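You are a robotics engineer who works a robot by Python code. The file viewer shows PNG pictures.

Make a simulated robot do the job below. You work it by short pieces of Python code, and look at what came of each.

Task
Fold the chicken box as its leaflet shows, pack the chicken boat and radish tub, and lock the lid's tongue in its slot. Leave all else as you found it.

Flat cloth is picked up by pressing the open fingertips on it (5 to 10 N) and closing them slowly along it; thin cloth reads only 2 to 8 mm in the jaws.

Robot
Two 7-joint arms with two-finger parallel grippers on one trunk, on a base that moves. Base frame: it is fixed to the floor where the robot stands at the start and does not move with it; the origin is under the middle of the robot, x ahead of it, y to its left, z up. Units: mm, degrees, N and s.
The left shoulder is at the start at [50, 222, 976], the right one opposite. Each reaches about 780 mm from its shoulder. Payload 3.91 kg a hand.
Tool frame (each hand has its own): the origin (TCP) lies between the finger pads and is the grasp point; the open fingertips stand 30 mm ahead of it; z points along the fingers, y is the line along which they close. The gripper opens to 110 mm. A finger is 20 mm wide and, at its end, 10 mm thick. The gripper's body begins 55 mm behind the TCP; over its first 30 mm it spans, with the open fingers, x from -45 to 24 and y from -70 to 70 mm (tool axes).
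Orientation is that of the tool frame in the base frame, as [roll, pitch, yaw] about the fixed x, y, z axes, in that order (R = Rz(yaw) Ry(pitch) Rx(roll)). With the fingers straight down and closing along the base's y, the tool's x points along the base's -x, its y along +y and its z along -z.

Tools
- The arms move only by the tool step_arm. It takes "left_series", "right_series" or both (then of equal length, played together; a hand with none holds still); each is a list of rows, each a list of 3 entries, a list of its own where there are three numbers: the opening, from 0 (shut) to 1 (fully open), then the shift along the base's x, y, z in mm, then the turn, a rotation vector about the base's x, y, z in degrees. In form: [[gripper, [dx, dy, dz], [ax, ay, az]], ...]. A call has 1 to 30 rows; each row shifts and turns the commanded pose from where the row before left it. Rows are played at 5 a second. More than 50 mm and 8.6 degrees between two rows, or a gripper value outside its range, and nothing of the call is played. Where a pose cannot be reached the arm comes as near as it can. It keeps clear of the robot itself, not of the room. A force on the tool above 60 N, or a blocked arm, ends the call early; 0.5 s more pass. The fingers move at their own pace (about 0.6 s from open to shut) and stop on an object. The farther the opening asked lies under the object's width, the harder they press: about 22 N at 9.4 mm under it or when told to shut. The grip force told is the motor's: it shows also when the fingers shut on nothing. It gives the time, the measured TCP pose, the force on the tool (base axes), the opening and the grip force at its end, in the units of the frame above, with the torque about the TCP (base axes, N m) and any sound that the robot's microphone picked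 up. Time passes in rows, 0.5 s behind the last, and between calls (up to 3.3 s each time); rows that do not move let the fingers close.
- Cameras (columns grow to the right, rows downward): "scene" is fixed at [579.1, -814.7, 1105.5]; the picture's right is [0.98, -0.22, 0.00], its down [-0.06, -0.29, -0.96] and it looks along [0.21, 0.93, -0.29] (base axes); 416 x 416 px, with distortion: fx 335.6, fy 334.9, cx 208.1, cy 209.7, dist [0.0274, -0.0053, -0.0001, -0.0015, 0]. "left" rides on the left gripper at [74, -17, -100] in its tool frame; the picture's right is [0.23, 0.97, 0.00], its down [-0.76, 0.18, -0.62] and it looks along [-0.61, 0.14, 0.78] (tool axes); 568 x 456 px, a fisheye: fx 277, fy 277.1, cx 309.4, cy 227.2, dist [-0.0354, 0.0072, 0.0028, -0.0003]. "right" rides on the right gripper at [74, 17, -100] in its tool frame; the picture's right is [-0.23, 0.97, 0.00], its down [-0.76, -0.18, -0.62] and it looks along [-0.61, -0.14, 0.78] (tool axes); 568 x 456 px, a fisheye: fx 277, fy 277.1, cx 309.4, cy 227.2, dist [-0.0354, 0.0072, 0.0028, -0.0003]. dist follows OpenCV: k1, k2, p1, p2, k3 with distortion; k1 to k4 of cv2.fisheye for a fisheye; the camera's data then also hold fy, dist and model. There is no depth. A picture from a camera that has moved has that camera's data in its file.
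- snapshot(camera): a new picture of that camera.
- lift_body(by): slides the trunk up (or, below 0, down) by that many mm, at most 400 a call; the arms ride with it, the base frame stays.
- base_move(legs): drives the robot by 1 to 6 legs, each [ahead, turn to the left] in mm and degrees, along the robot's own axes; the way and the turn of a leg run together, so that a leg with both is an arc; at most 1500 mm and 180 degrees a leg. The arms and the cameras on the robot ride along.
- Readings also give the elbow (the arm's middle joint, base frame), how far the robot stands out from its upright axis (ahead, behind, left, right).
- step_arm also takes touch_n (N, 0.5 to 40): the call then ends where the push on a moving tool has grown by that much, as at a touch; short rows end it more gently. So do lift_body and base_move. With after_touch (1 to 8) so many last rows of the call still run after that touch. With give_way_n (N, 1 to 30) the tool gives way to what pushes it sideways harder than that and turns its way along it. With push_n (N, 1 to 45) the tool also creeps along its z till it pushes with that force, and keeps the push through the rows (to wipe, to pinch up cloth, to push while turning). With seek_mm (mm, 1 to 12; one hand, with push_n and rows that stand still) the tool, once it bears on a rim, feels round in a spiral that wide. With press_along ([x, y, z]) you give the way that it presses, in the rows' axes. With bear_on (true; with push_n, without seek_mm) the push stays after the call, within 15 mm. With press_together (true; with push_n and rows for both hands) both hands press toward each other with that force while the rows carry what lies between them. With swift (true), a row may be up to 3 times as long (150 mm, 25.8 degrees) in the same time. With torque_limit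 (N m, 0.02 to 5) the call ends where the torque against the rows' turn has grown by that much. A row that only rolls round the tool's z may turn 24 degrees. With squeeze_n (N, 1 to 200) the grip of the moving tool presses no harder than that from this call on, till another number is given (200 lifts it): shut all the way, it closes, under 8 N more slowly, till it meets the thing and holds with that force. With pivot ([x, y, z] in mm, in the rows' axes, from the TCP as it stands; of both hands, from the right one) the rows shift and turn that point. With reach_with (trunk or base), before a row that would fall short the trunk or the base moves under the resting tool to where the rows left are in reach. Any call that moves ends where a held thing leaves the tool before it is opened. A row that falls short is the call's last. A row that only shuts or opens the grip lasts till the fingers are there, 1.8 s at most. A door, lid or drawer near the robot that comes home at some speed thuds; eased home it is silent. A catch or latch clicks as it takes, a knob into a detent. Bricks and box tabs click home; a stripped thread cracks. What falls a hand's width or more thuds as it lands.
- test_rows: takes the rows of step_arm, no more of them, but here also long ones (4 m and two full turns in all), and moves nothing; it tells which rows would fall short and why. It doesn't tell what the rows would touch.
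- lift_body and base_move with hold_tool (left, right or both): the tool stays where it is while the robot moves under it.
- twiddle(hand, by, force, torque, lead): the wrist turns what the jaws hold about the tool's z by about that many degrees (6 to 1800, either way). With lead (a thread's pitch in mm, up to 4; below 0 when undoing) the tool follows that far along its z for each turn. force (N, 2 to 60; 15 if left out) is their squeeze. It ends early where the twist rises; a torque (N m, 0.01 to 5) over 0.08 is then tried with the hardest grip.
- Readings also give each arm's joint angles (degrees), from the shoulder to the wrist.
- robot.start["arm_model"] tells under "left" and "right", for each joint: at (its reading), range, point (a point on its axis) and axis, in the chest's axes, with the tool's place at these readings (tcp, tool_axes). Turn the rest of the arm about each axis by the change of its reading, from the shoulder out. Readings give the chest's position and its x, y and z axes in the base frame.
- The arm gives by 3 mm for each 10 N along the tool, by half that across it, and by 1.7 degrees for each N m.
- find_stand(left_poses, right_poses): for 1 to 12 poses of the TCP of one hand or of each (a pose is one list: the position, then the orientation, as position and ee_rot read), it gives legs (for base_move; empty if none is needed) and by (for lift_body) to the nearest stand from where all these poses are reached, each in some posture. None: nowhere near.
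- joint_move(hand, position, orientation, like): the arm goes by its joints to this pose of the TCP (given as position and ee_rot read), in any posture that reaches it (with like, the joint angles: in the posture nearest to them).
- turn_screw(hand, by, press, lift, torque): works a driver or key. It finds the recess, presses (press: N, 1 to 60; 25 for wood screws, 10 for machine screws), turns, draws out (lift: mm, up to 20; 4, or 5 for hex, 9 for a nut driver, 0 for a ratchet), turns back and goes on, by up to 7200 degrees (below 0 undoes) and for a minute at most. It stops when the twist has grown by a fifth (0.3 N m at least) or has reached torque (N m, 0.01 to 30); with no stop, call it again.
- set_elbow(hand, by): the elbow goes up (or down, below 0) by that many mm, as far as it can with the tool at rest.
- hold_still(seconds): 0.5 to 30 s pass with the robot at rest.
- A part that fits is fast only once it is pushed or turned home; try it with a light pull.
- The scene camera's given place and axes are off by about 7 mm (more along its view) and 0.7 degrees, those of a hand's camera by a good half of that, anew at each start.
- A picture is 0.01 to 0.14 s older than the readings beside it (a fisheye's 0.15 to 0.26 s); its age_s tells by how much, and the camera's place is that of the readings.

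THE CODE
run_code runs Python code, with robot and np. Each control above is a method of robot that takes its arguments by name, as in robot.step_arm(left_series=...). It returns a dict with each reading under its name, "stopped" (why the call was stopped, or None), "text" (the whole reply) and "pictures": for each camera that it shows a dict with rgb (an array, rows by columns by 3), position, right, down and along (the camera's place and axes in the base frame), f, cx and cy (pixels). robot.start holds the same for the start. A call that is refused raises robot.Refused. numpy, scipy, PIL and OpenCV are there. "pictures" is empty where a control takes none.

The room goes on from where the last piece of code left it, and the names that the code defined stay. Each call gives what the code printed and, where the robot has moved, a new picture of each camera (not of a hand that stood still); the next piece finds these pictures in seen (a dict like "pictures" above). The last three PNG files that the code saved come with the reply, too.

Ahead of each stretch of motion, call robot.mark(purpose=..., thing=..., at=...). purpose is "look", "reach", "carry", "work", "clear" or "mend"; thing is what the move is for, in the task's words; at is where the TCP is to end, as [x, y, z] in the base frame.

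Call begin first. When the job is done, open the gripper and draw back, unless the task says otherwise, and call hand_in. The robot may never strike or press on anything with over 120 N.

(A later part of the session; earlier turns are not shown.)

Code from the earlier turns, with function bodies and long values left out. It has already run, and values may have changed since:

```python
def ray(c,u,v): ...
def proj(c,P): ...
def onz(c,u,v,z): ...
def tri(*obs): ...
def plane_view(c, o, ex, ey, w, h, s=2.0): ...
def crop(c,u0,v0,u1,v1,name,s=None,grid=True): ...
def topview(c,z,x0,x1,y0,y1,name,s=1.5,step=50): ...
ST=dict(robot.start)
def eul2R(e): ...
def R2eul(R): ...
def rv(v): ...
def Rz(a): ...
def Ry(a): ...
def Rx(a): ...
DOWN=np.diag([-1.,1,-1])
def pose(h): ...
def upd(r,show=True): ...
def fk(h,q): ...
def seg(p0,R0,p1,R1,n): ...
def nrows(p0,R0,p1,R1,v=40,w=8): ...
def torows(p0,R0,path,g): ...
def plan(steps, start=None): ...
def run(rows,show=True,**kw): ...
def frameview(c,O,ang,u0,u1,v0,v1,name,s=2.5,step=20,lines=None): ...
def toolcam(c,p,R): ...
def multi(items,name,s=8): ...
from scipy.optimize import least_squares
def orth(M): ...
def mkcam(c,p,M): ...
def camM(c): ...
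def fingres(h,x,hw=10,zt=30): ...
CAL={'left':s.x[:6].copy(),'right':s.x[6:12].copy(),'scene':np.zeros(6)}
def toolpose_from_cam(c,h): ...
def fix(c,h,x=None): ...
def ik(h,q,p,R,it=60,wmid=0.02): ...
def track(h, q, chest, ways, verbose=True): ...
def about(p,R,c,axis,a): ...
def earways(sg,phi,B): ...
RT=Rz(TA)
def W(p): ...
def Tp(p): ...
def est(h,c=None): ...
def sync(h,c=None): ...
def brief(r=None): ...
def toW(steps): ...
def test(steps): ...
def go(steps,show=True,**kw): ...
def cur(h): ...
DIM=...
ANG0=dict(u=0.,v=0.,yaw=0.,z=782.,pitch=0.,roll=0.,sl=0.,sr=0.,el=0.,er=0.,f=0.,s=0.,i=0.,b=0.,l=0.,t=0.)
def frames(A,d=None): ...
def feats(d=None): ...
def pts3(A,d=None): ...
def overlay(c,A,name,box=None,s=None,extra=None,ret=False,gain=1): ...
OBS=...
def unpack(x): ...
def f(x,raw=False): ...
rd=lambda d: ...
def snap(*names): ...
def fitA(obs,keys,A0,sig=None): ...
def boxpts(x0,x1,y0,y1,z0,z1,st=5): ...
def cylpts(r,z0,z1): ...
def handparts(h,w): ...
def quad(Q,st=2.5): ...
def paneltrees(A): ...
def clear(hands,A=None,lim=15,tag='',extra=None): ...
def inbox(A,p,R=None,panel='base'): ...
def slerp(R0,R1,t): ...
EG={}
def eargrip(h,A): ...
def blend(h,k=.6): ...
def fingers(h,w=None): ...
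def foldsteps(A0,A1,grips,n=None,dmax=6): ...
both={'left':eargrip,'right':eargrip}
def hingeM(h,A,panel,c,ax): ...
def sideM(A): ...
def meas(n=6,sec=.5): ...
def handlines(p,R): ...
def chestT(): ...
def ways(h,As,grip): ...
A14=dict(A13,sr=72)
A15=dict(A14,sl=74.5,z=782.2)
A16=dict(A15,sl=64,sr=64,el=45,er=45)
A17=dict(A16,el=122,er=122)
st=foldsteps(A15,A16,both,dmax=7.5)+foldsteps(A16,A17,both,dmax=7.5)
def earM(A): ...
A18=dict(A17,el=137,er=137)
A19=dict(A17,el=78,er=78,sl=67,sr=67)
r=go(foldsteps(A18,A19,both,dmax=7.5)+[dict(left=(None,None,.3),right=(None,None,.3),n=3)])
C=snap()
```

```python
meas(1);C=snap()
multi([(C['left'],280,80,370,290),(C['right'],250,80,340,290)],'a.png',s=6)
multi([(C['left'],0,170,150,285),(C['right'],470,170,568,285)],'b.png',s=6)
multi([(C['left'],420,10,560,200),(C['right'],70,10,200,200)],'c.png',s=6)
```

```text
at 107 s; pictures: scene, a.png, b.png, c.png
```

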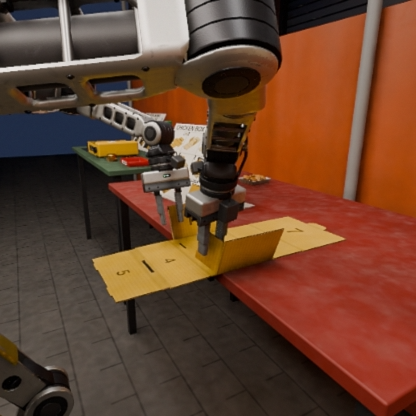

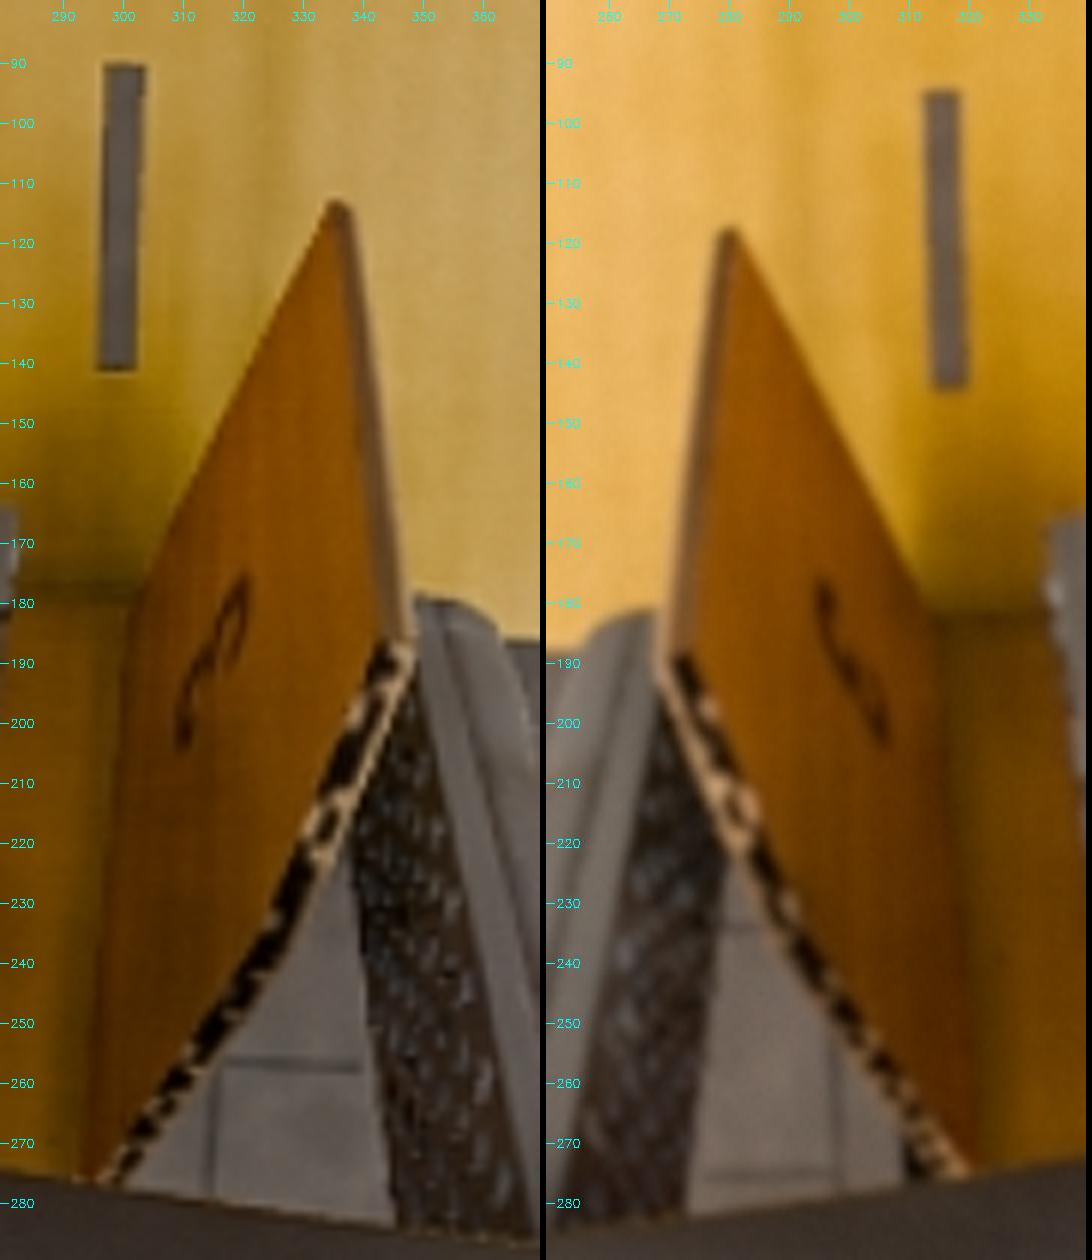

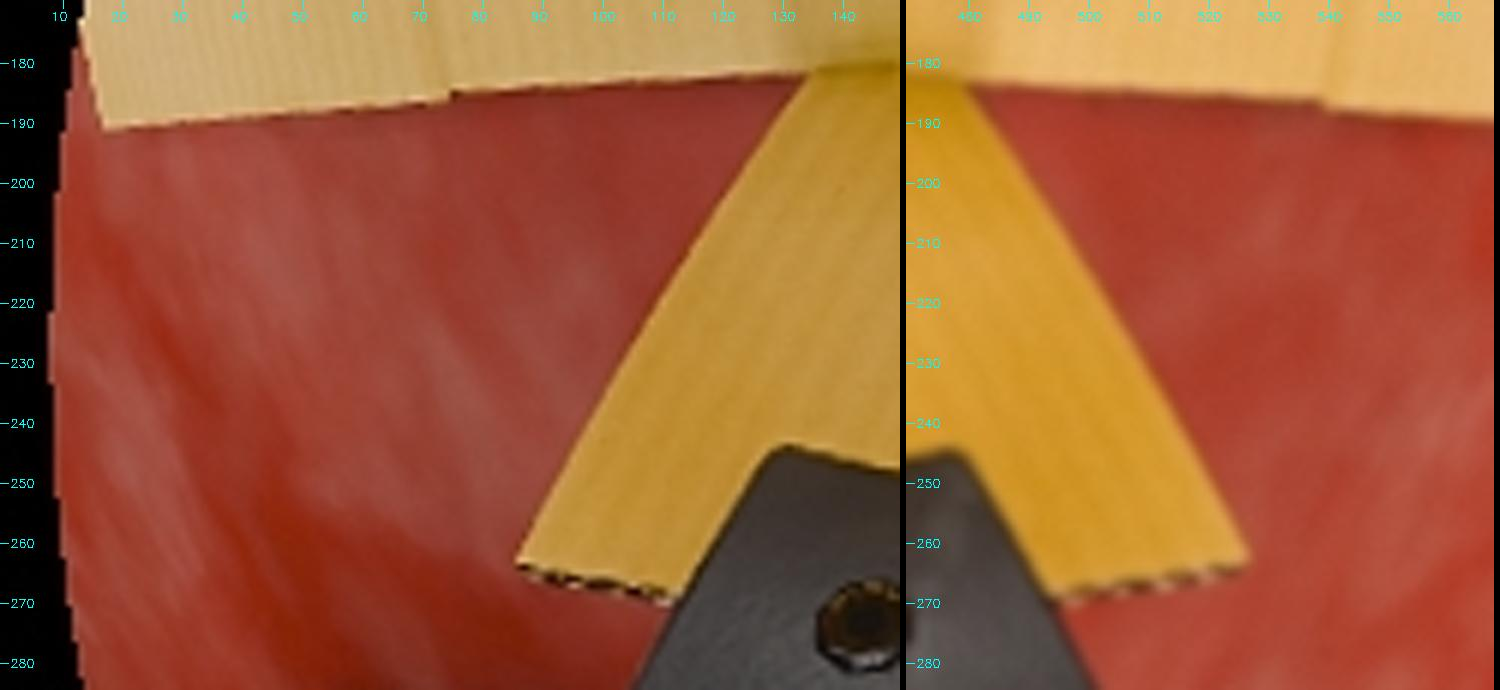

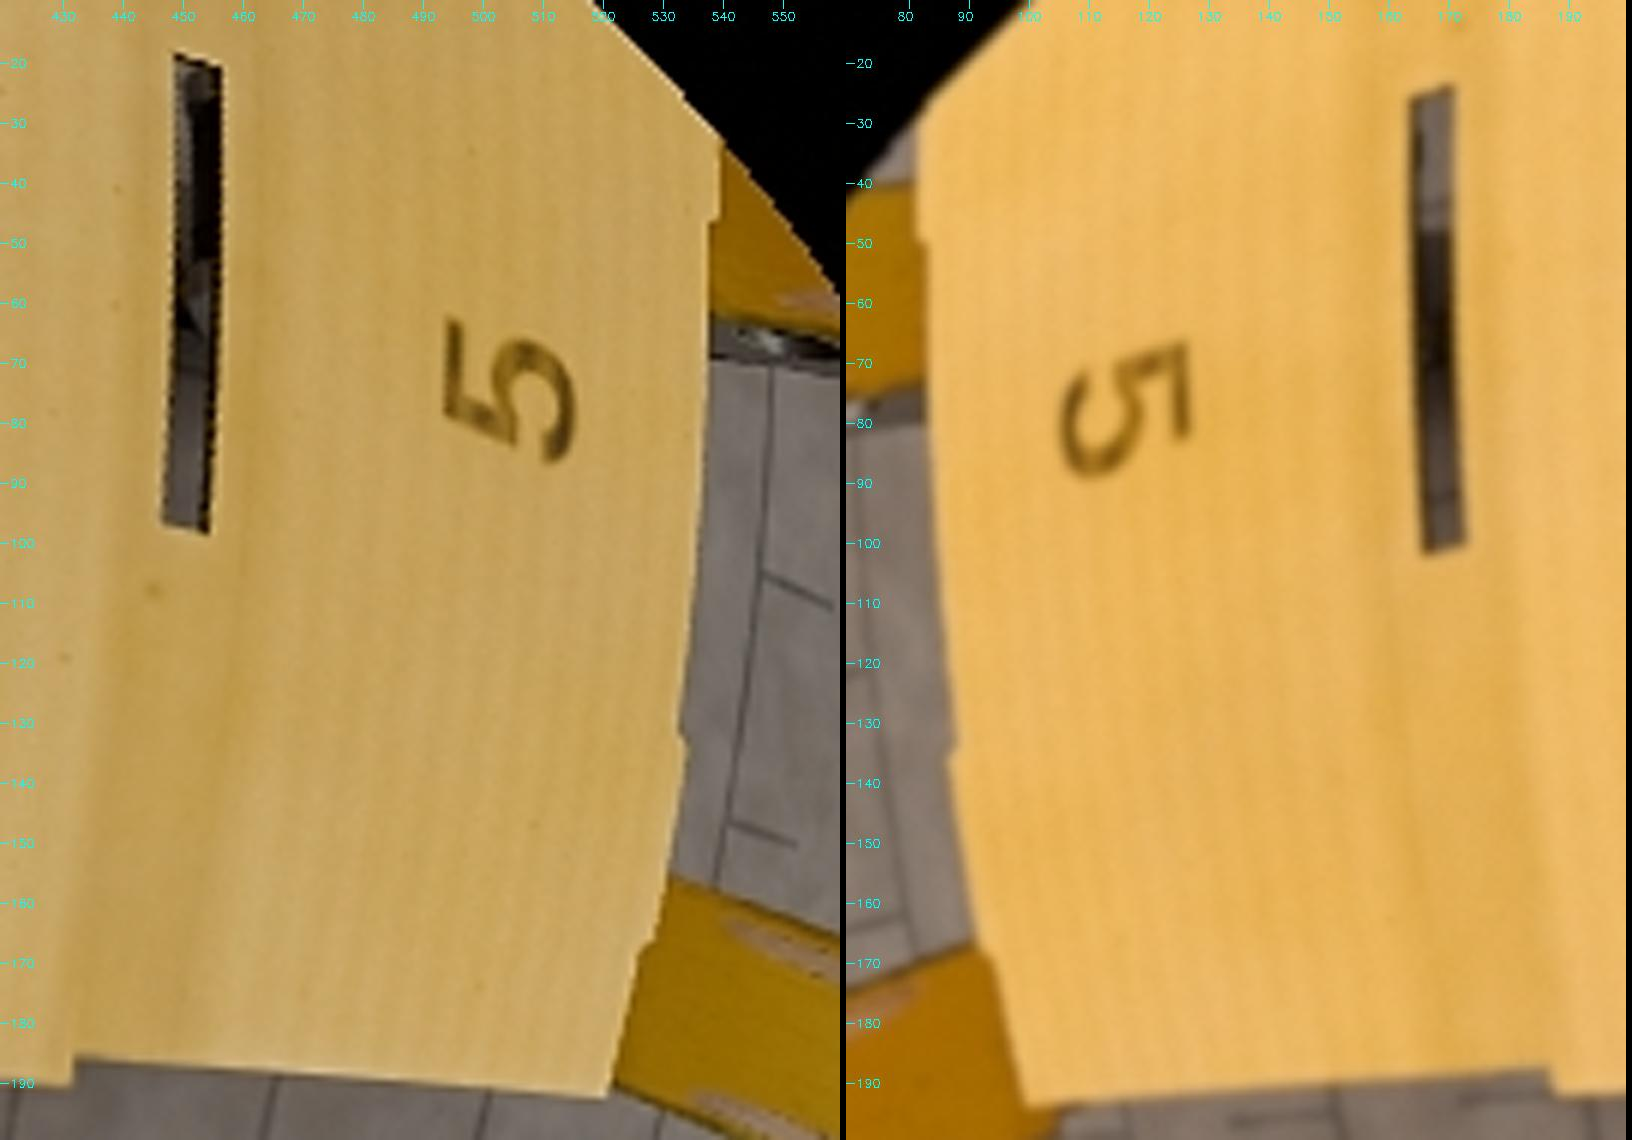

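```python
raw={h:robot.snapshot(camera=h)['pictures'][h] for h in('left','right')}
oL=dict(slotIL=(300.3,90.2),slotOL=(298.8,141.2),earAL=(334,113.5),earBL=(342.5,186.5),sideBL=(85.3,263.3),baseBL=(134.7,181.5),lidL=(17,191),l0L=(74.5,186.3),tsR=(452.5,19.5),tsL=(450.2,97.7),fTL=(431.5,190.3),s0L=(431.8,185.3),iEL=(520.7,192.5))
oR=dict(slotIR=(315.5,94.5),slotOR=(316.8,144.5),earAR=(282,118),earBR=(273.7,188),sideBR=(527,262.7),baseBR=(479.3,183),l0R=(539,188),tsL=(167.3,24.5),tsR=(169.5,101),fTR=(187.5,192),s0R=(187,187.3),iER=(99.5,194))
A20=fitA([(C['left'],oL),(C['right'],oR)],['u','v','yaw','z','sl','sr','el','er','f'],A19)
OBS2=[(c,h,o,0) for c,h,o in OBS]+[(raw['left'],'left',oL,1),(raw['right'],'right',oR,1)]
_feats=feats
def feats(d=None):
    d=d or DIM;P=_feats(d)
    for n,g in(('L',1),('R',-1)):
        P['s0'+n]=('s',-d['Hf'],g*d['Ws']);P['s1'+n]=('s',-d['Hf']-d['S'],g*d['Ws']);P['baseB'+n]=('base',d['ub'],g*d['Wb'])
    return P
DIM['Ws']=104
dk=['Wb','Ws','Hs','ue','ub','Le','ev1','ec','el','Hf','Wf','Wi','Hi','Hb','Ll','Wl','Wt','sv0','sv1','tu','tv','ev0'];ak=['u','v','yaw','z','sl','sr','f','b','i'];ak1=['u','v','yaw','sl','sr','el','er','f']
D0=dict(DIM)
def unpack(x):
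    d=dict(D0);A=dict(ANG0);A1=dict(A20);i=0
    for k in dk:d[k]+=x[i];i+=1
    for k in ak:A[k]+=x[i];i+=1
    for k in ak1:A1[k]+=x[i];i+=1
    A1['z']=A['z'];cal={'left':x[i:i+6],'right':x[i+6:i+12],'scene':x[i+12:i+18]};i+=18
    return d,(A,A1),cal,x[i:-1].reshape(-1,3),x[-1]
def f(x,raw=False):
    d,As,cal,dp,zt=unpack(x);Ps=[pts3(A,d) for A in As];r=[];A=As[0]
    for (c,h,ob,j),e in zip(OBS2,dp):
        cc=fix(c,h,cal[h]);cc['position']=cc['position']+e
        r.append((proj(cc,[W(Ps[j][k]) for k in ob])-np.array(list(ob.values()))).ravel())
    if raw:return r
    return np.r_[np.concatenate(r)/.5,fingres('left',cal['left'],9.43,30+zt)/.5,fingres('right',cal['right'],9.43,30+zt)/.5,zt/.7,
      cal['left']/[3,3,3,.3,.3,.3],cal['right']/[3,3,3,.3,.3,.3],cal['scene']/[5,7,5,.5,.5,.5],dp.ravel()/1.2,x[:len(dk)]/3,(A['z']-782)/.7,np.array([A[k] for k in ak[4:]])/2]
s=least_squares(f,np.zeros(len(dk)+len(ak)+len(ak1)+19+3*len(OBS2)),loss='soft_l1')
d,As,cal,dp,zt=unpack(s.x)
print(rd(d));print(rd(As[0]));print(rd(As[1]));print({k:np.round(v,2).tolist() for k,v in cal.items()},zt);print(dp)
print([round(float(np.abs(r).max()),1) for r in f(s.x,True)],[round(float(r.std()),2) for r in f(s.x,True)])
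```

```text
{'u': -83.3, 'v': 5.0, 'yaw': -0.7, 'z': 780.8, 'pitch': 0.0, 'roll': 0.0, 'sl': 68.6, 'sr': 68.5, 'el': 71.9, 'er': 71.1, 'f': -1.2, 's': 0.0, 'i': 0.0, 'b': 0.0, 'l': 0.0, 't': 0.0}
res [[0.1, -0.5], [-0.0, -0.5], [0.9, -1.4], [-0.2, 0.1], [-1.5, 1.5], [0.6, -1.6], [-0.3, -0.1], [-0.3, -0.2], [0.3, 0.3], [0.4, -0.9], [0.5, 0.9], [1.7, -2.6], [0.3, 1.2], [0.5, -0.2], [0.6, -0.8], [-0.6, -1.4], [0.1, -0.1], [0.1, 1.0], [-2.0, -1.5], [-0.6, -0.5], [1.3, 0.4], [1.0, -0.8], [0.5, 0.2], [-0.3, -3.4], [0.7, 0.1]]
{'W': 105.4, 'D': 159.5, 'Hs': 89.1, 'ue': 13.2, 'ub': 158.3, 'Le': 58.2, 'ev0': 4.0, 'ev1': 86.2, 'ec': 10.0, 'el': 19.3, 'Hf': 86.8, 'Wf': 107.5, 'S': 16.0, 'Wi': 100.2, 'Hi': 84.6, 'Hb': 89.8, 'Wb': 106.3, 'Ll': 149.1, 'Wl': 108.0, 'Lt': 25.0, 'Wt': 29.8, 'su': 17.5, 'sv0': 40.3, 'sv1': 76.7, 'tu': 6.0, 'tv': 32.5, 'hz': 0.0, 'Ws': 103.3}
{'u': -2.8, 'v': 2.0, 'yaw': -0.5, 'z': 782.4, 'pitch': 0.0, 'roll': 0.0, 'sl': -0.1, 'sr': 0.2, 'el': 0.0, 'er': 0.0, 'f': -0.3, 's': 0.0, 'i': 0.5, 'b': 0.0, 'l': 0.0, 't': 0.0}
{'u': -84.1, 'v': 4.5, 'yaw': -0.7, 'z': 782.4, 'pitch': 0.0, 'roll': 0.0, 'sl': 68.9, 'sr': 68.9, 'el': 71.8, 'er': 71.5, 'f': -1.2, 's': 0.0, 'i': 0.0, 'b': 0.0, 'l': 0.0, 't': 0.0}
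{'left': [-1.27, -0.99, 1.8, -0.35, -0.17, -0.13], 'right': [1.56, 2.65, -2.31, -0.01, -0.06, 0.28], 'scene': [5.02, -1.13, -1.04, -0.05, -0.02, -0.19]} 0.03102838951099661
[[ 0.   1.6 -0.8]
 [-1.2 -1.1 -1.1]
 [ 2.2  1.3 -0.9]
 [ 0.2 -0.  -0.1]
 [-1.5 -1.8  0.1]
 [ 0.6 -0.   0.4]
 [-0.2 -0.9  3.2]
 [ 0.2  0.9 -0.3]]
[0.9, 1.7, 4.0, 0.8, 0.7, 0.6, 1.2, 2.0] [0.38, 0.45, 0.91, 0.36, 0.37, 0.26, 0.35, 0.46]
at 107 s; pictures: none, as the robot has not moved
```

```python
DIM.update(d);CAL.update({k:v.copy() for k,v in cal.items()})
A20=dict(As[1],u=-83.6,v=4.7,z=782.0)
Rw=Rz(10)@Rx(-90)@DOWN
WG=(np.array([138,105.4+35,-.9])-30*Rw[:,2],Rw)
def wallgrip(h,A): return inbox(A,*WG,'sl')
R5=Rx(90)@DOWN
G5=(np.array([-160,-66,-.9])-30*R5[:,2],R5)
def grip5(h,A): return inbox(A,*G5,'i')
def check(steps,A,w,sub=2,lim=12,extra=None):
    c={h:cur(h) for h in('left','right')};w=dict(w)
    for i,s_ in enumerate(steps):
        tg={}
        for h in c:
            t=tuple(s_.get(h,()))+(None,)*3
            tg[h]=(c[h][0] if t[0] is None else np.array(t[0],float),c[h][1] if t[1] is None else t[1])
            if t[2] is not None:w[h]=max(2.5,t[2]*110)
        sg={h:seg(*c[h],*tg[h],sub) for h in c}
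        for j in range(sub): clear({h:(*sg[h][j],w[h]) for h in c},s_.get('A',A),lim=lim,tag='%d.%d'%(i,j),extra=extra)
        c=tg
def trackS(steps):
    for h in('left','right'):
        p,R=cur(h);ws=[]
        for i,s_ in enumerate(steps):
            t=tuple(s_.get(h,()))+(None,)*3
            if t[0] is None and t[1] is None: continue
            p=p if t[0] is None else t[0];R=R if t[1] is None else t[1];ws.append((str(i) if len(steps)<9 or i%4==3 or i==len(steps)-1 else '',p,R))
        if ws:
            Ac=RT.T@np.array(ST['chest axes']).T;c0=chestT()
            track(h,ST[h+'_joint angles'],c0,[(n,c0+Ac.T@(np.array(p)-c0),Ac.T@R) for n,p,R in ws])
pl,Rl_=cur('left');pr,Rr_=cur('right')
upl=frames(A20)['sl'][0]@[0,1,0];upr=frames(A20)['sr'][0]@[0,-1,0]
pw,Rw_=wallgrip('left',A20);p5,R5_=grip5('right',A20)
st=[dict(left=(pl+58*upl,None),right=(pr+58*upr,None),v=30),
    dict(left=((pl+pw)/2+72*upl,slerp(Rl_,Rw_,.6),.25),right=(p5+[40,-70,90],slerp(Rr_,R5_,.7))),
    dict(left=(pw+66*upl,Rw_),right=(p5+[0,-58,0],R5_)),
    dict(left=(pw,Rw_),right=(p5,R5_),v=20)]
check(st,A20,dict(left=33,right=33),3);trackS(st);test(st)
for a in(dict(f=36,s=36,i=31),dict(f=66,s=38,i=31),dict(f=80,s=40,i=31),dict(f=96,s=40,i=31)):
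    A=dict(A20,sl=64,**a);clear({'left':(*wallgrip('left',A),2.5),'right':(*grip5('right',A),2.5)},A,lim=20,tag=str(a))
```

```text
0.0 l.f+-el 12; r.f--er 10; hands 48
0.1 r.f--er 11; hands 62
0.2 hands 76
1.0 hands 151
1.1 hands 230
1.2 hands 272
2.0 hands 298
2.1 hands 328
2.2 hands 363
3.0 hands 333
3.1 hands 304
3.2 hands 277
l 0 [98, 40, -106, 99, 100, -67, 134] err 0.0 margin 38 elbow [-248.  398. 1156.]
l 1 [92, 39, -98, 87, 97, -65, 78] err 0.0 margin 49 elbow [-245.  396. 1133.]
l 2 [85, 33, -91, 67, 101, -65, 32] err 0.0 margin 50 elbow [-227.  367. 1105.]
l 3 [79, 28, -92, 63, 97, -59, 32] err 0.0 margin 51 elbow [-221.  346. 1074.]
r 0 [105, 37, -115, 100, 105, -60, 136] err 0.0 margin 32 elbow [-246. -388. 1184.]
r 1 [45, 79, -84, 120, 159, -26, -3] err 0.0 margin 5 elbow [-430. -510. 1074.]
r 2 [12, 57, -58, 91, 161, -60, -43] err 0.0 margin 3 elbow [-441. -461.  955.]
r 3 [12, 50, -59, 94, 156, -52, -39] err 0.0 margin 8 elbow [-434. -440.  931.]
20 every row is in reach
{'f': 36, 's': 36, 'i': 31} l.f+-sl 2; l.f--sl 0; r.f+-i 0; r.f--i 2; hands 210
{'f': 66, 's': 38, 'i': 31} l.f+-sl 2; l.f--sl 0; r.f+-i 0; r.f--i 2; r.body-sr 14; r.body-er 19; hands 188
{'f': 80, 's': 40, 'i': 31} l.f+-sl 2; l.f--sl 0; r.f+-i 0; r.f--i 2; r.body-sr 14; hands 177
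{'f': 96, 's': 40, 'i': 31} l.f+-sl 2; l.f--sl 0; l.body-i 13; r.f+-i 0; r.f+-sr 8; r.f--i 2; r.body-sr 14; hands 172
at 107 s; pictures: scene
```

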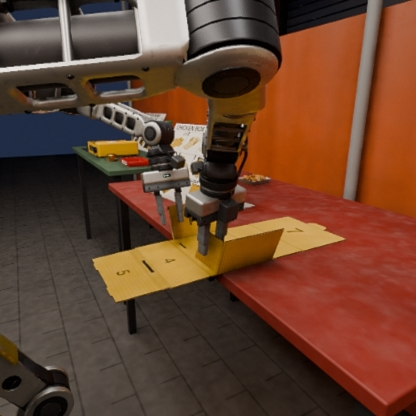

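```python
robot.mark(purpose='reach',thing='front wall of the chicken box',at=list(W(p5)))
r=go(st+[dict(left=(),n=1)]);blend('left',.4);blend('right',.4)
C=snap()
overlay(C['left'],A20,'a.png',(0,0,420,320),extra=fingers('left'))
overlay(C['right'],A20,'b.png',(200,0,568,300),extra=fingers('right'))
overlay(C['scene'],A20,'c.png',(80,170,360,330))
```

```text
l T [ 51.  131.9 840.8] fk [ 50.9 133.2 841. ] cmd [ 50.7 132.6 841.9] dR [ 0.2  0.1 -0.1] F [-0.1 -0.8 -0.8] M [0.01, -0.03, 0.02] w 27.7 0.0 q [82, 28, -98, 63, 102, -57, 31]
r T [-244.6  -90.7  777.4] fk [-245.7  -88.5  775.8] cmd [-244.7  -89.4  777.8] dR [ 0.1 -0.   0.2] F [-0.3 -1.   0. ] M [-0.0, -0.01, -0.03] w 32.2 0.1 q [2, 44, -42, 94, 142, -57, -29]
 t 111.7 stopped: None []
at 112 s; pictures: scene, right, left, a.png, b.png, c.png
```

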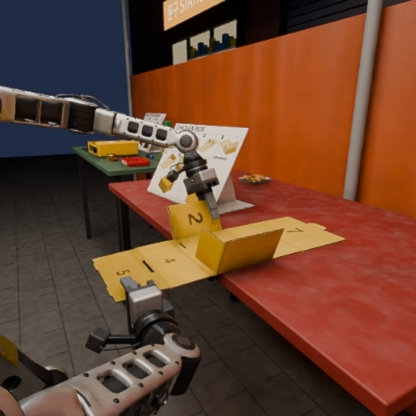

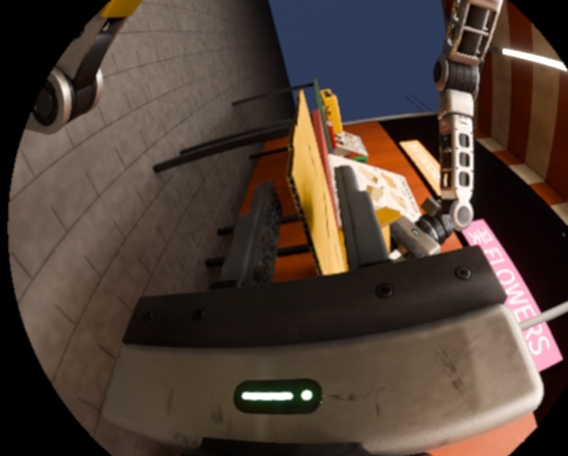

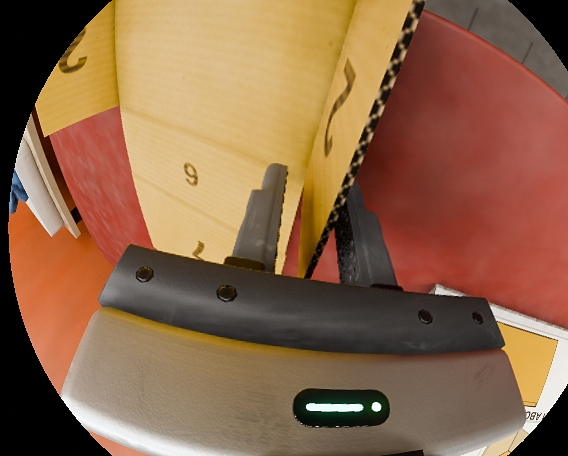

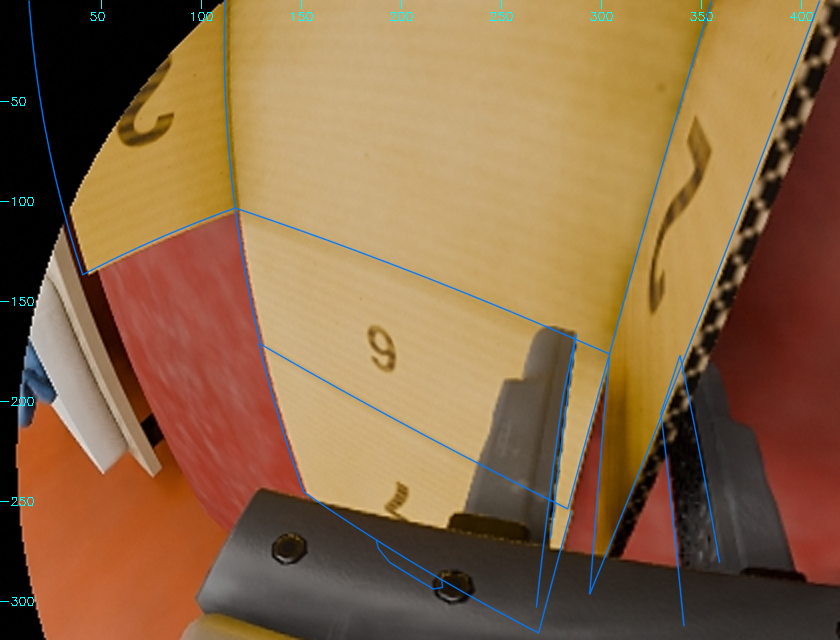

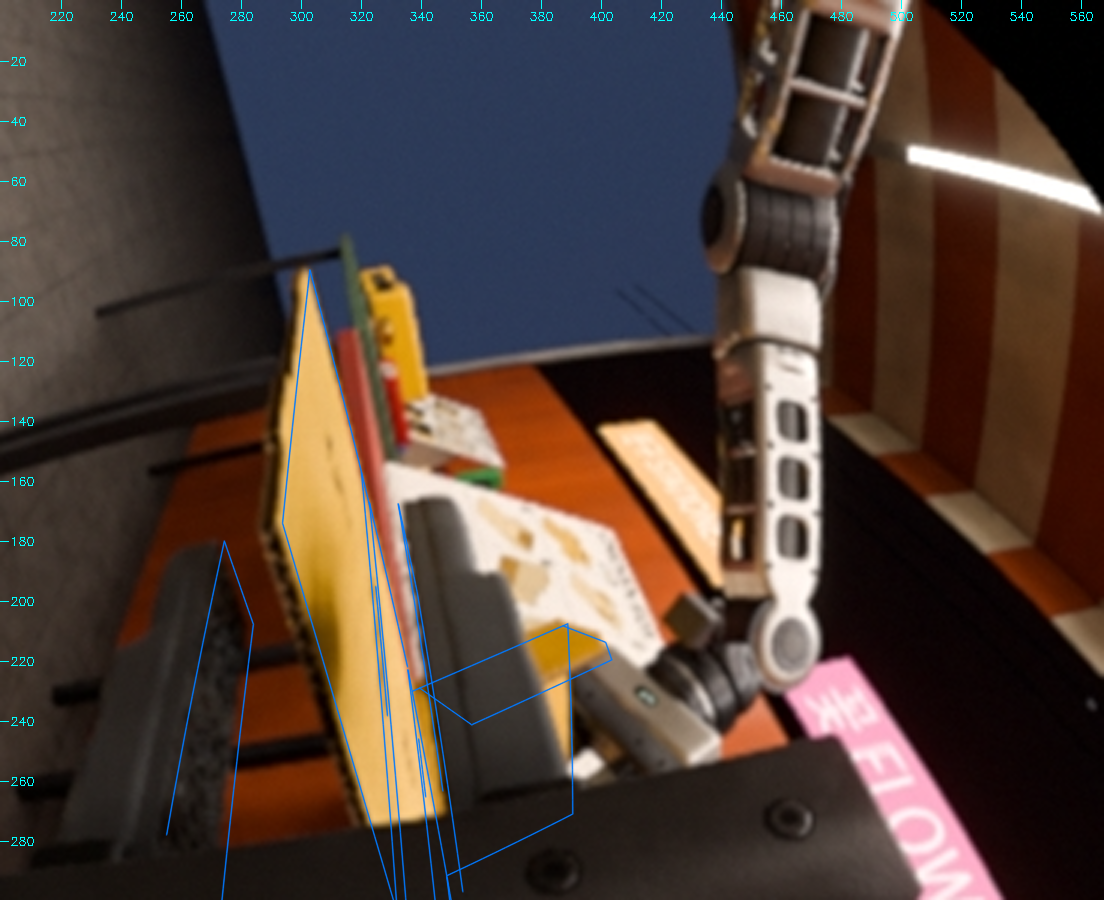

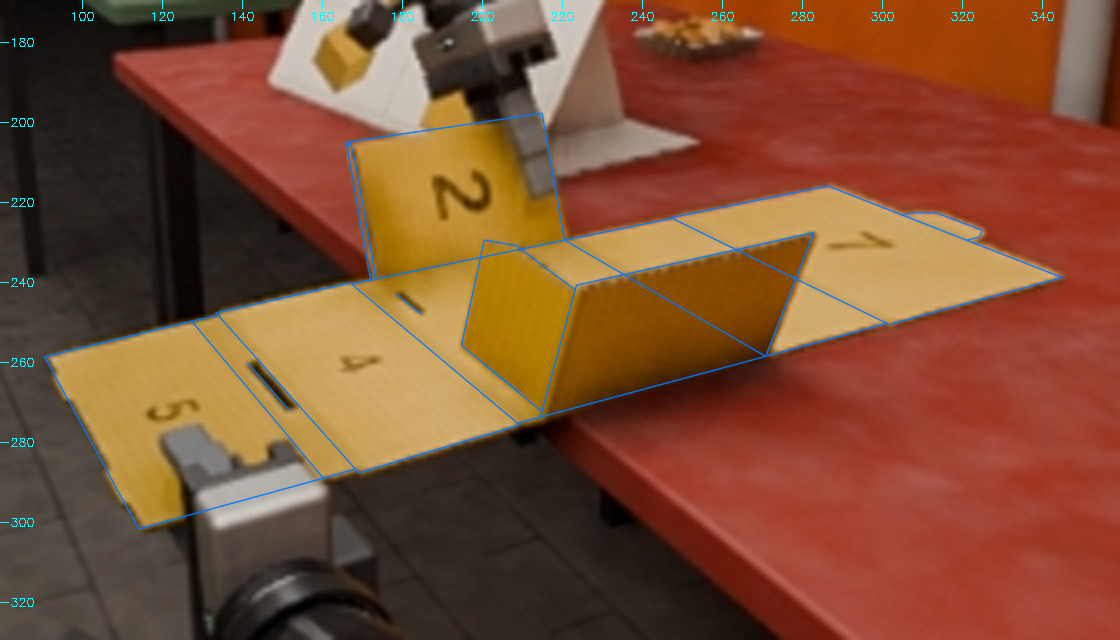

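```python
A21=dict(A20,f=40,s=36,i=31,sl=66,z=782.3);A22=dict(A21,f=96,s=40,i=29,sl=65)
g45={'left':wallgrip,'right':grip5}
robot.mark(purpose='work',thing='front wall of the chicken box',at=list(W(grip5('right',A22)[0])))
go([dict(left=(*wallgrip('left',A20),0),right=(*grip5('right',A20),0),n=3)],squeeze_n=20)
r=go(foldsteps(A20,A21,g45,n=14)+[dict(left=(),n=1)])
C=snap()
overlay(C['right'],A21,'b.png',(200,0,568,300))
overlay(C['scene'],A21,'c.png',(80,150,360,330))
```

```text
l T [ 51.1 131.8 841. ] fk [ 50.7 132.9 840.9] cmd [ 50.7 132.6 841.9] dR [ 0.3  0.1 -0.1] F [ 0.3 -0.3  0.5] M [0.01, -0.0, 0.03] w 2.5 21.7 q [82, 28, -98, 63, 102, -57, 31]
r T [-244.6  -90.8  777.4] fk [-245.8  -88.5  776.2] cmd [-244.7  -89.4  777.8] dR [ 0.2 -0.   0.2] F [ 0.6 -0.1 -0.1] M [0.02, -0.01, 0.03] w 2.2 21.8 q [2, 44, -42, 94, 142, -57, -29]
 t 112.8 stopped: None []
l T [ 49.8 135.8 839.6] fk [ 50.4 134.9 840.2] cmd [ 50.7 135.6 840.9] dR [ 0.   0.4 -0.2] F [-0.6 -1.8  0. ] M [-0.07, 0.25, -0.09] w 2.5 21.7 q [80, 29, -96, 62, 104, -56, 28]
r T [-139.8  -89.9  908.2] fk [-139.1  -90.7  907.7] cmd [-139.3  -90.7  908.6] dR [-0.  -0.1 -0.3] F [ 0.9  1.8 -0.7] M [0.04, -0.23, 0.14] w 2.5 21.5 q [26, 48, -45, 99, 145, -53, 101]
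 t 116.4 stopped: None []
at 116 s; pictures: scene, right, left, b.png, c.png
```

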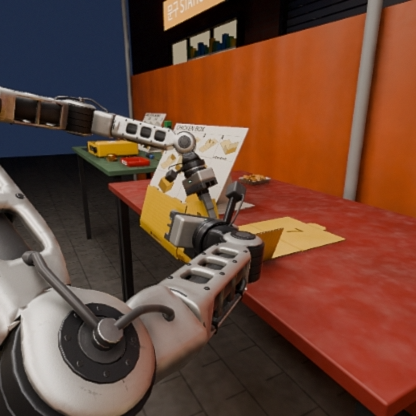

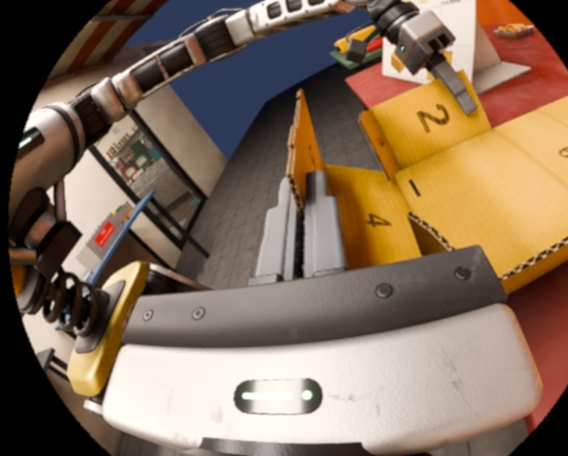

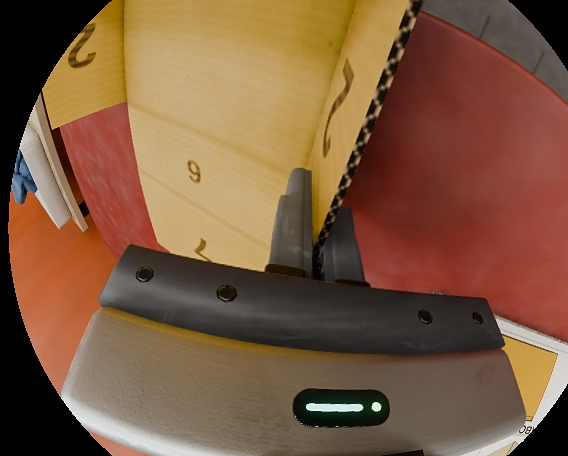

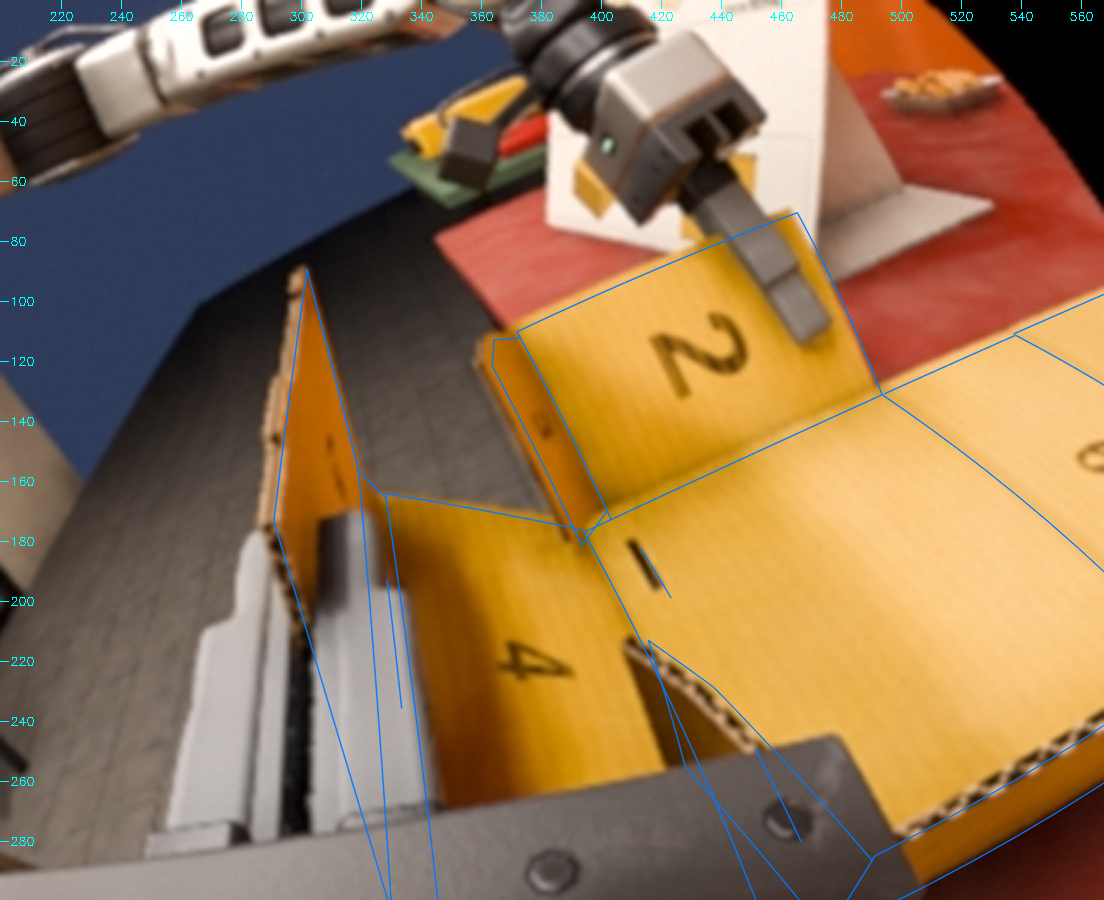

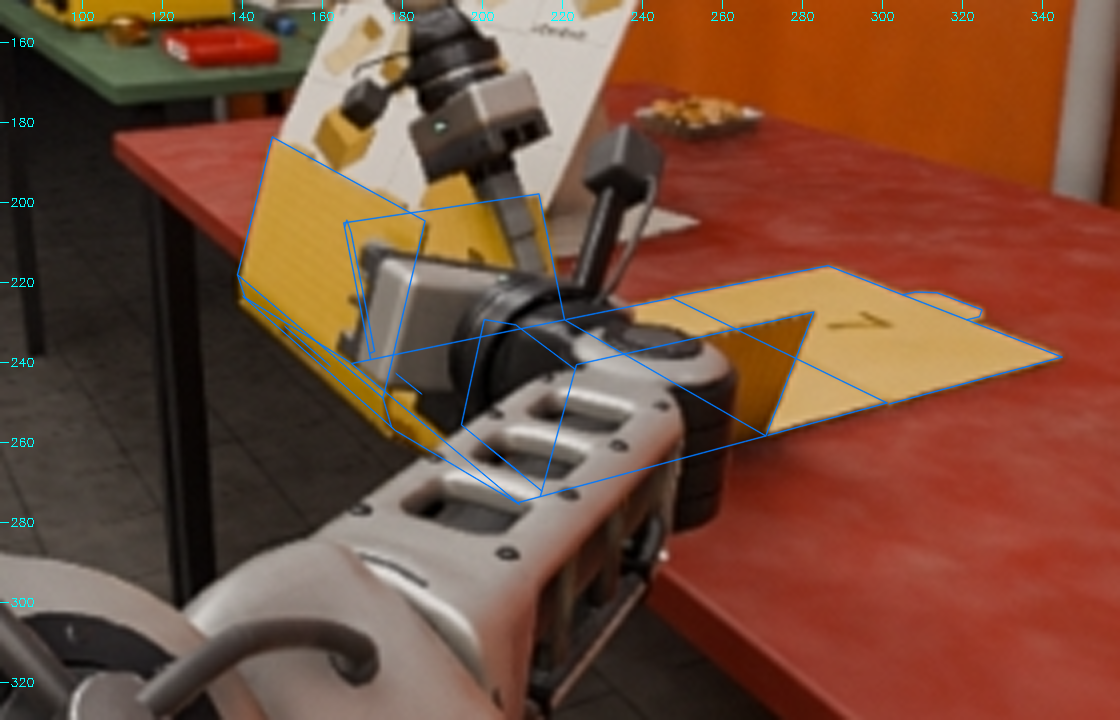

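```python
Cboat=C
A22.update(u=-36)
st=foldsteps(A21,A22,g45,n=12);test(st);trackS(st)
robot.mark(purpose='work',thing='front wall of the chicken box',at=list(W(grip5('right',A22)[0])))
r=go(st+[dict(left=(),n=1)])
C=snap()
overlay(C['right'],A22,'b.png',(200,0,568,300))
overlay(C['scene'],A22,'c.png',(120,150,400,330))
```

```text
12 every row is in reach
l 3 [78, 26, -92, 56, 104, -58, 25] err 0.0 margin 49 elbow [-218.  335. 1071.]
l 7 [77, 22, -88, 48, 103, -61, 20] err 0.0 margin 45 elbow [-212.  317. 1064.]
l 11 [76, 17, -84, 38, 103, -64, 15] err 0.0 margin 36 elbow [-206.  292. 1060.]
r 3 [37, 42, -49, 85, 146, -59, 122] err 0.0 margin 18 elbow [-340. -412.  950.]
r 7 [46, 33, -52, 65, 147, -68, 139] err 0.0 margin 17 elbow [-293. -374.  958.]
r 11 [57, 19, -54, 31, 146, -82, 150] err 0.0 margin 18 elbow [-241. -304.  981.]
l T [ 98.7 138.  840.7] fk [ 98.6 137.1 841.7] cmd [ 98.3 136.6 840.4] dR [0.  0.6 0. ] F [ 0.9  0.5 -0.5] M [-0.0, 0.22, -0.06] w 2.5 22.3 q [78, 17, -90, 36, 109, -63, 13]
r T [ 36.7 -92.  895.7] fk [ 37.  -92.3 895.7] cmd [ 38.4 -92.2 895.4] dR [0.  0.1 0.2] F [-1.8 -0.8 -0.5] M [0.06, -0.13, 0.4] w 2.5 22.2 q [57, 19, -53, 31, 145, -83, 150]
 t 119.2 stopped: None []
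at 119 s; pictures: scene, right, left, b.png, c.png
```

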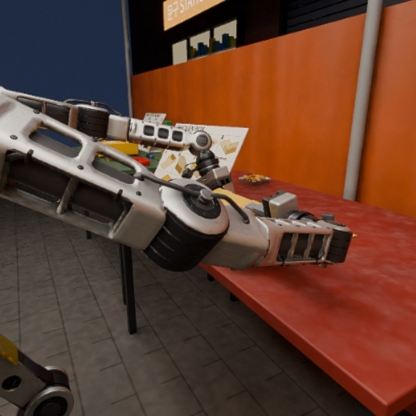

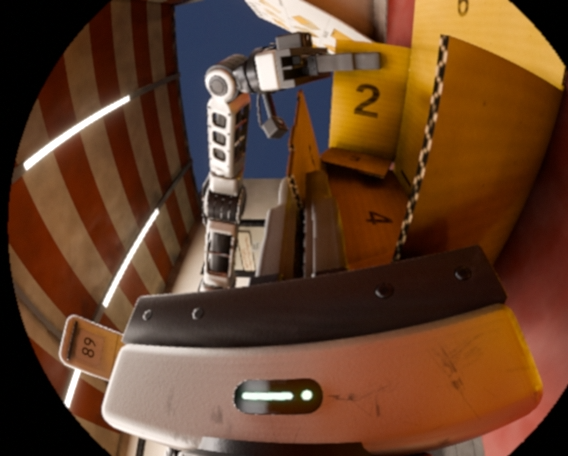

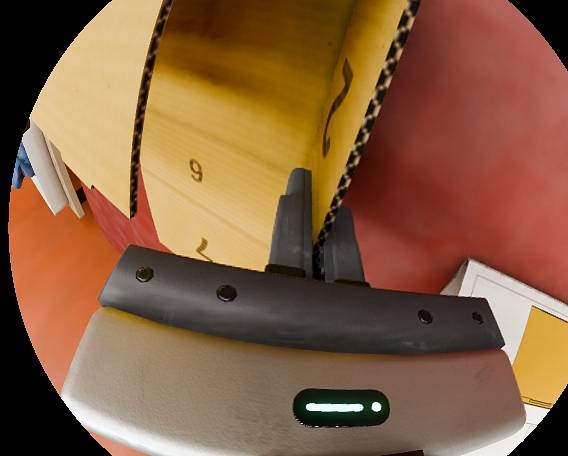

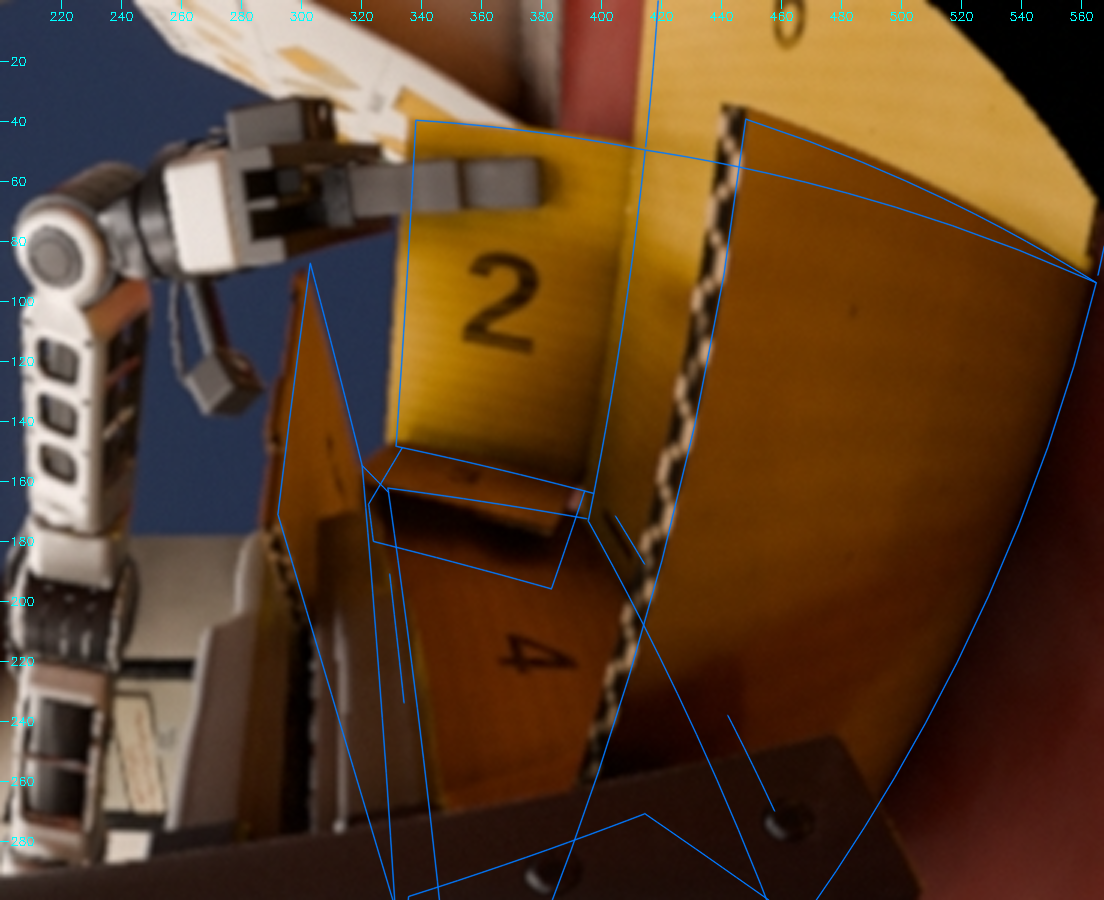

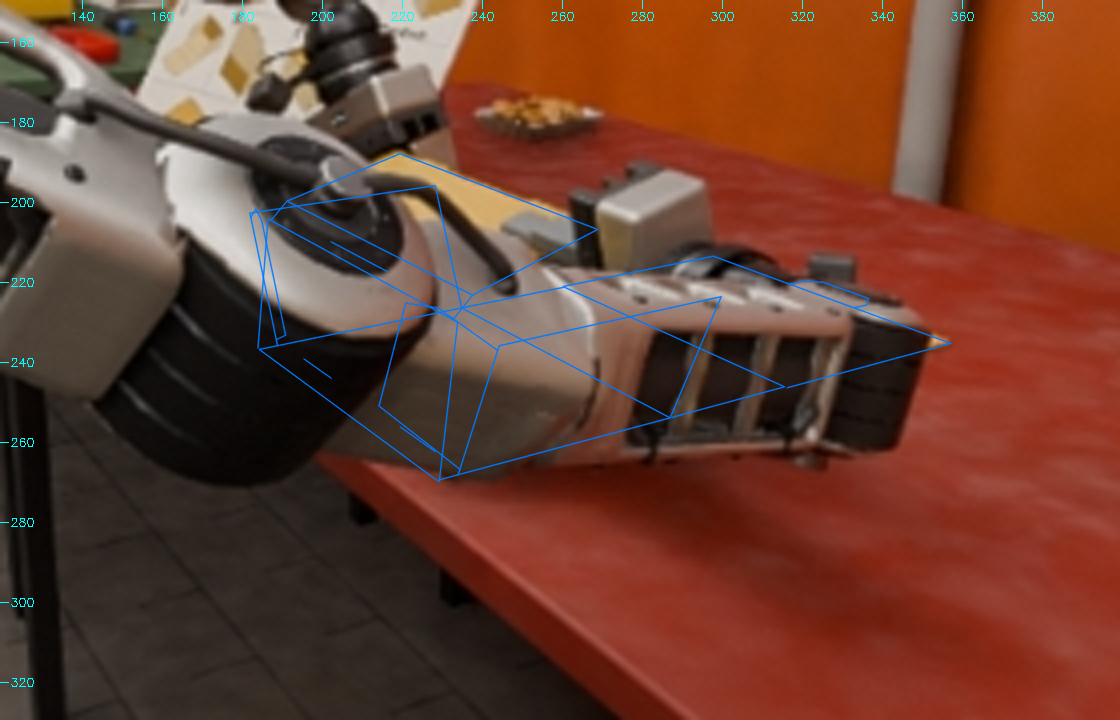

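```python
def tipat(q,R,loc): return np.array(q,float)-R@np.array(loc,float)
def boxpose(A,q,R,loc):
    Af=dict(A,pitch=0,roll=0,z=782.2);return inbox(Af,tipat(q,R,loc),R)
pl,Rl_=cur('left');upl=frames(A22)['sl'][0]@[0,1,0]
Rh=Ry(-15)@Rx(30)@DOWN
print(Rh[:,2])
ph,Rh_=boxpose(A22,[92,168,76],Rh,[0,55,30])
st=[dict(left=(None,None,.2),n=1),dict(left=(pl+64*upl+[-10,0,0],None),v=32),dict(left=(ph+[0,32,28],slerp(Rl_,Rh_,.65),1.)),dict(left=(ph,Rh_),v=20)]
check(st,A22,dict(left=22,right=2.5),3);trackS(st);test(st)
```

```text
[ 0.2  0.5 -0.8]
0.0 l.f+-sl 12; l.f--sl 10; l.body-i 9; r.f+-i 0; r.f+-sr 9; r.f--i 2; hands 170
0.1 l.f+-sl 12; l.f--sl 10; l.body-i 9; r.f+-i 0; r.f+-sr 9; r.f--i 2; hands 170
0.2 l.f+-sl 12; l.f--sl 10; l.body-i 9; r.f+-i 0; r.f+-sr 9; r.f--i 2; hands 170
1.0 l.f+-sl 12; l.f--sl 10; r.f+-i 0; r.f+-sr 9; r.f--i 2; hands 180
1.1 l.f+-sl 12; l.f--sl 10; r.f+-i 0; r.f+-sr 9; r.f--i 2; hands 191
1.2 r.f+-i 0; r.f+-sr 9; r.f--i 2; hands 197
2.0 l.f--i 2; r.f+-i 0; r.f+-sr 9; r.f--i 2; hands 151
2.1 l.f--i 1; r.f+-i 0; r.f+-sr 9; r.f--i 2; hands 141
2.2 l.f--i 1; r.f+-i 0; r.f+-sr 9; r.f--i 2; hands 123
3.0 l.f--i 0; r.f+-i 0; r.f+-sr 9; r.f--i 2; hands 107
3.1 l.f--i 3; l.body-i 0; r.f+-i 0; r.f+-sr 9; r.f--i 2; hands 92
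3.2 l.body-i 1; r.f+-i 0; r.f+-sr 9; r.f--i 2; hands 69
l 1 [83, 26, -89, 49, 107, -66, 19] err 0.0 margin 47 elbow [-214.  334. 1096.]
l 2 [92, 16, -106, 62, 81, -76, 52] err 0.0 margin 39 elbow [-197.  287. 1130.]
l 3 [87, -2, -113, 45, 73, -85, 55] err 0.0 margin 21 elbow [-192.  194. 1102.]
12 every row is in reach
at 119 s; pictures: scene
```

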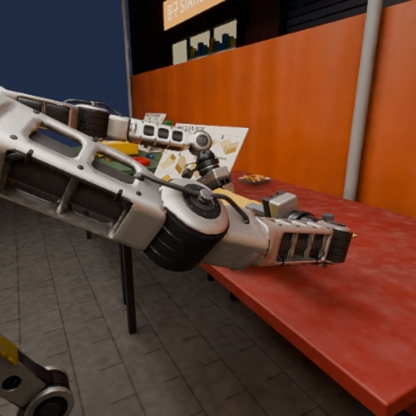

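```python
Rh=Ry(-12)@Rx(-32)@DOWN
ph,Rh_=boxpose(A22,[92,152,70],Rh,[0,55,30])
st=[dict(left=(None,None,.2),n=1),dict(left=(pl+70*upl+[-5,0,0],None),v=35),dict(left=(ph+[8,50,35],Rh_)),dict(left=(ph+[0,25,30],Rh_,1.),n=2),dict(left=(ph,Rh_),v=20)]
check(st,A22,dict(left=22,right=2.5),3);trackS(st);test(st)
```

```text
0.0 l.f+-sl 12; l.f--sl 10; l.body-i 9; r.f+-i 0; r.f+-sr 9; r.f--i 2; hands 170
0.1 l.f+-sl 12; l.f--sl 10; l.body-i 9; r.f+-i 0; r.f+-sr 9; r.f--i 2; hands 170
0.2 l.f+-sl 12; l.f--sl 10; l.body-i 9; r.f+-i 0; r.f+-sr 9; r.f--i 2; hands 170
1.0 l.f+-sl 12; l.f--sl 10; r.f+-i 0; r.f+-sr 9; r.f--i 2; hands 181
1.1 l.f+-sl 12; l.f--sl 10; r.f+-i 0; r.f+-sr 9; r.f--i 2; hands 193
1.2 r.f+-i 0; r.f+-sr 9; r.f--i 2; hands 200
2.0 r.f+-i 0; r.f+-sr 9; r.f--i 2; hands 201
2.1 r.f+-i 0; r.f+-sr 9; r.f--i 2; hands 202
2.2 r.f+-i 0; r.f+-sr 9; r.f--i 2; hands 205
3.0 r.f+-i 0; r.f+-sr 9; r.f--i 2; hands 163
3.1 r.f+-i 0; r.f+-sr 9; r.f--i 2; hands 154
3.2 r.f+-i 0; r.f+-sr 9; r.f--i 2; hands 146
4.0 r.f+-i 0; r.f+-sr 9; r.f--i 2; hands 136
4.1 r.f+-i 0; r.f+-sr 9; r.f--i 2; hands 126
4.2 l.f+-sl 12; r.f+-i 0; r.f+-sr 9; r.f--i 2; hands 117
l 1 [84, 25, -89, 46, 108, -68, 18] err 0.0 margin 44 elbow [-211.  329. 1099.]
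l 2 [84, 38, -84, 65, 110, -67, 17] err 0.0 margin 48 elbow [-242.  388. 1102.]
l 3 [83, 37, -85, 69, 108, -64, 22] err 0.0 margin 51 elbow [-239.  384. 1099.]
l 4 [80, 34, -85, 68, 106, -60, 23] err 0.0 margin 55 elbow [-233.  370. 1085.]
10 every row is in reach
at 119 s; pictures: scene
```

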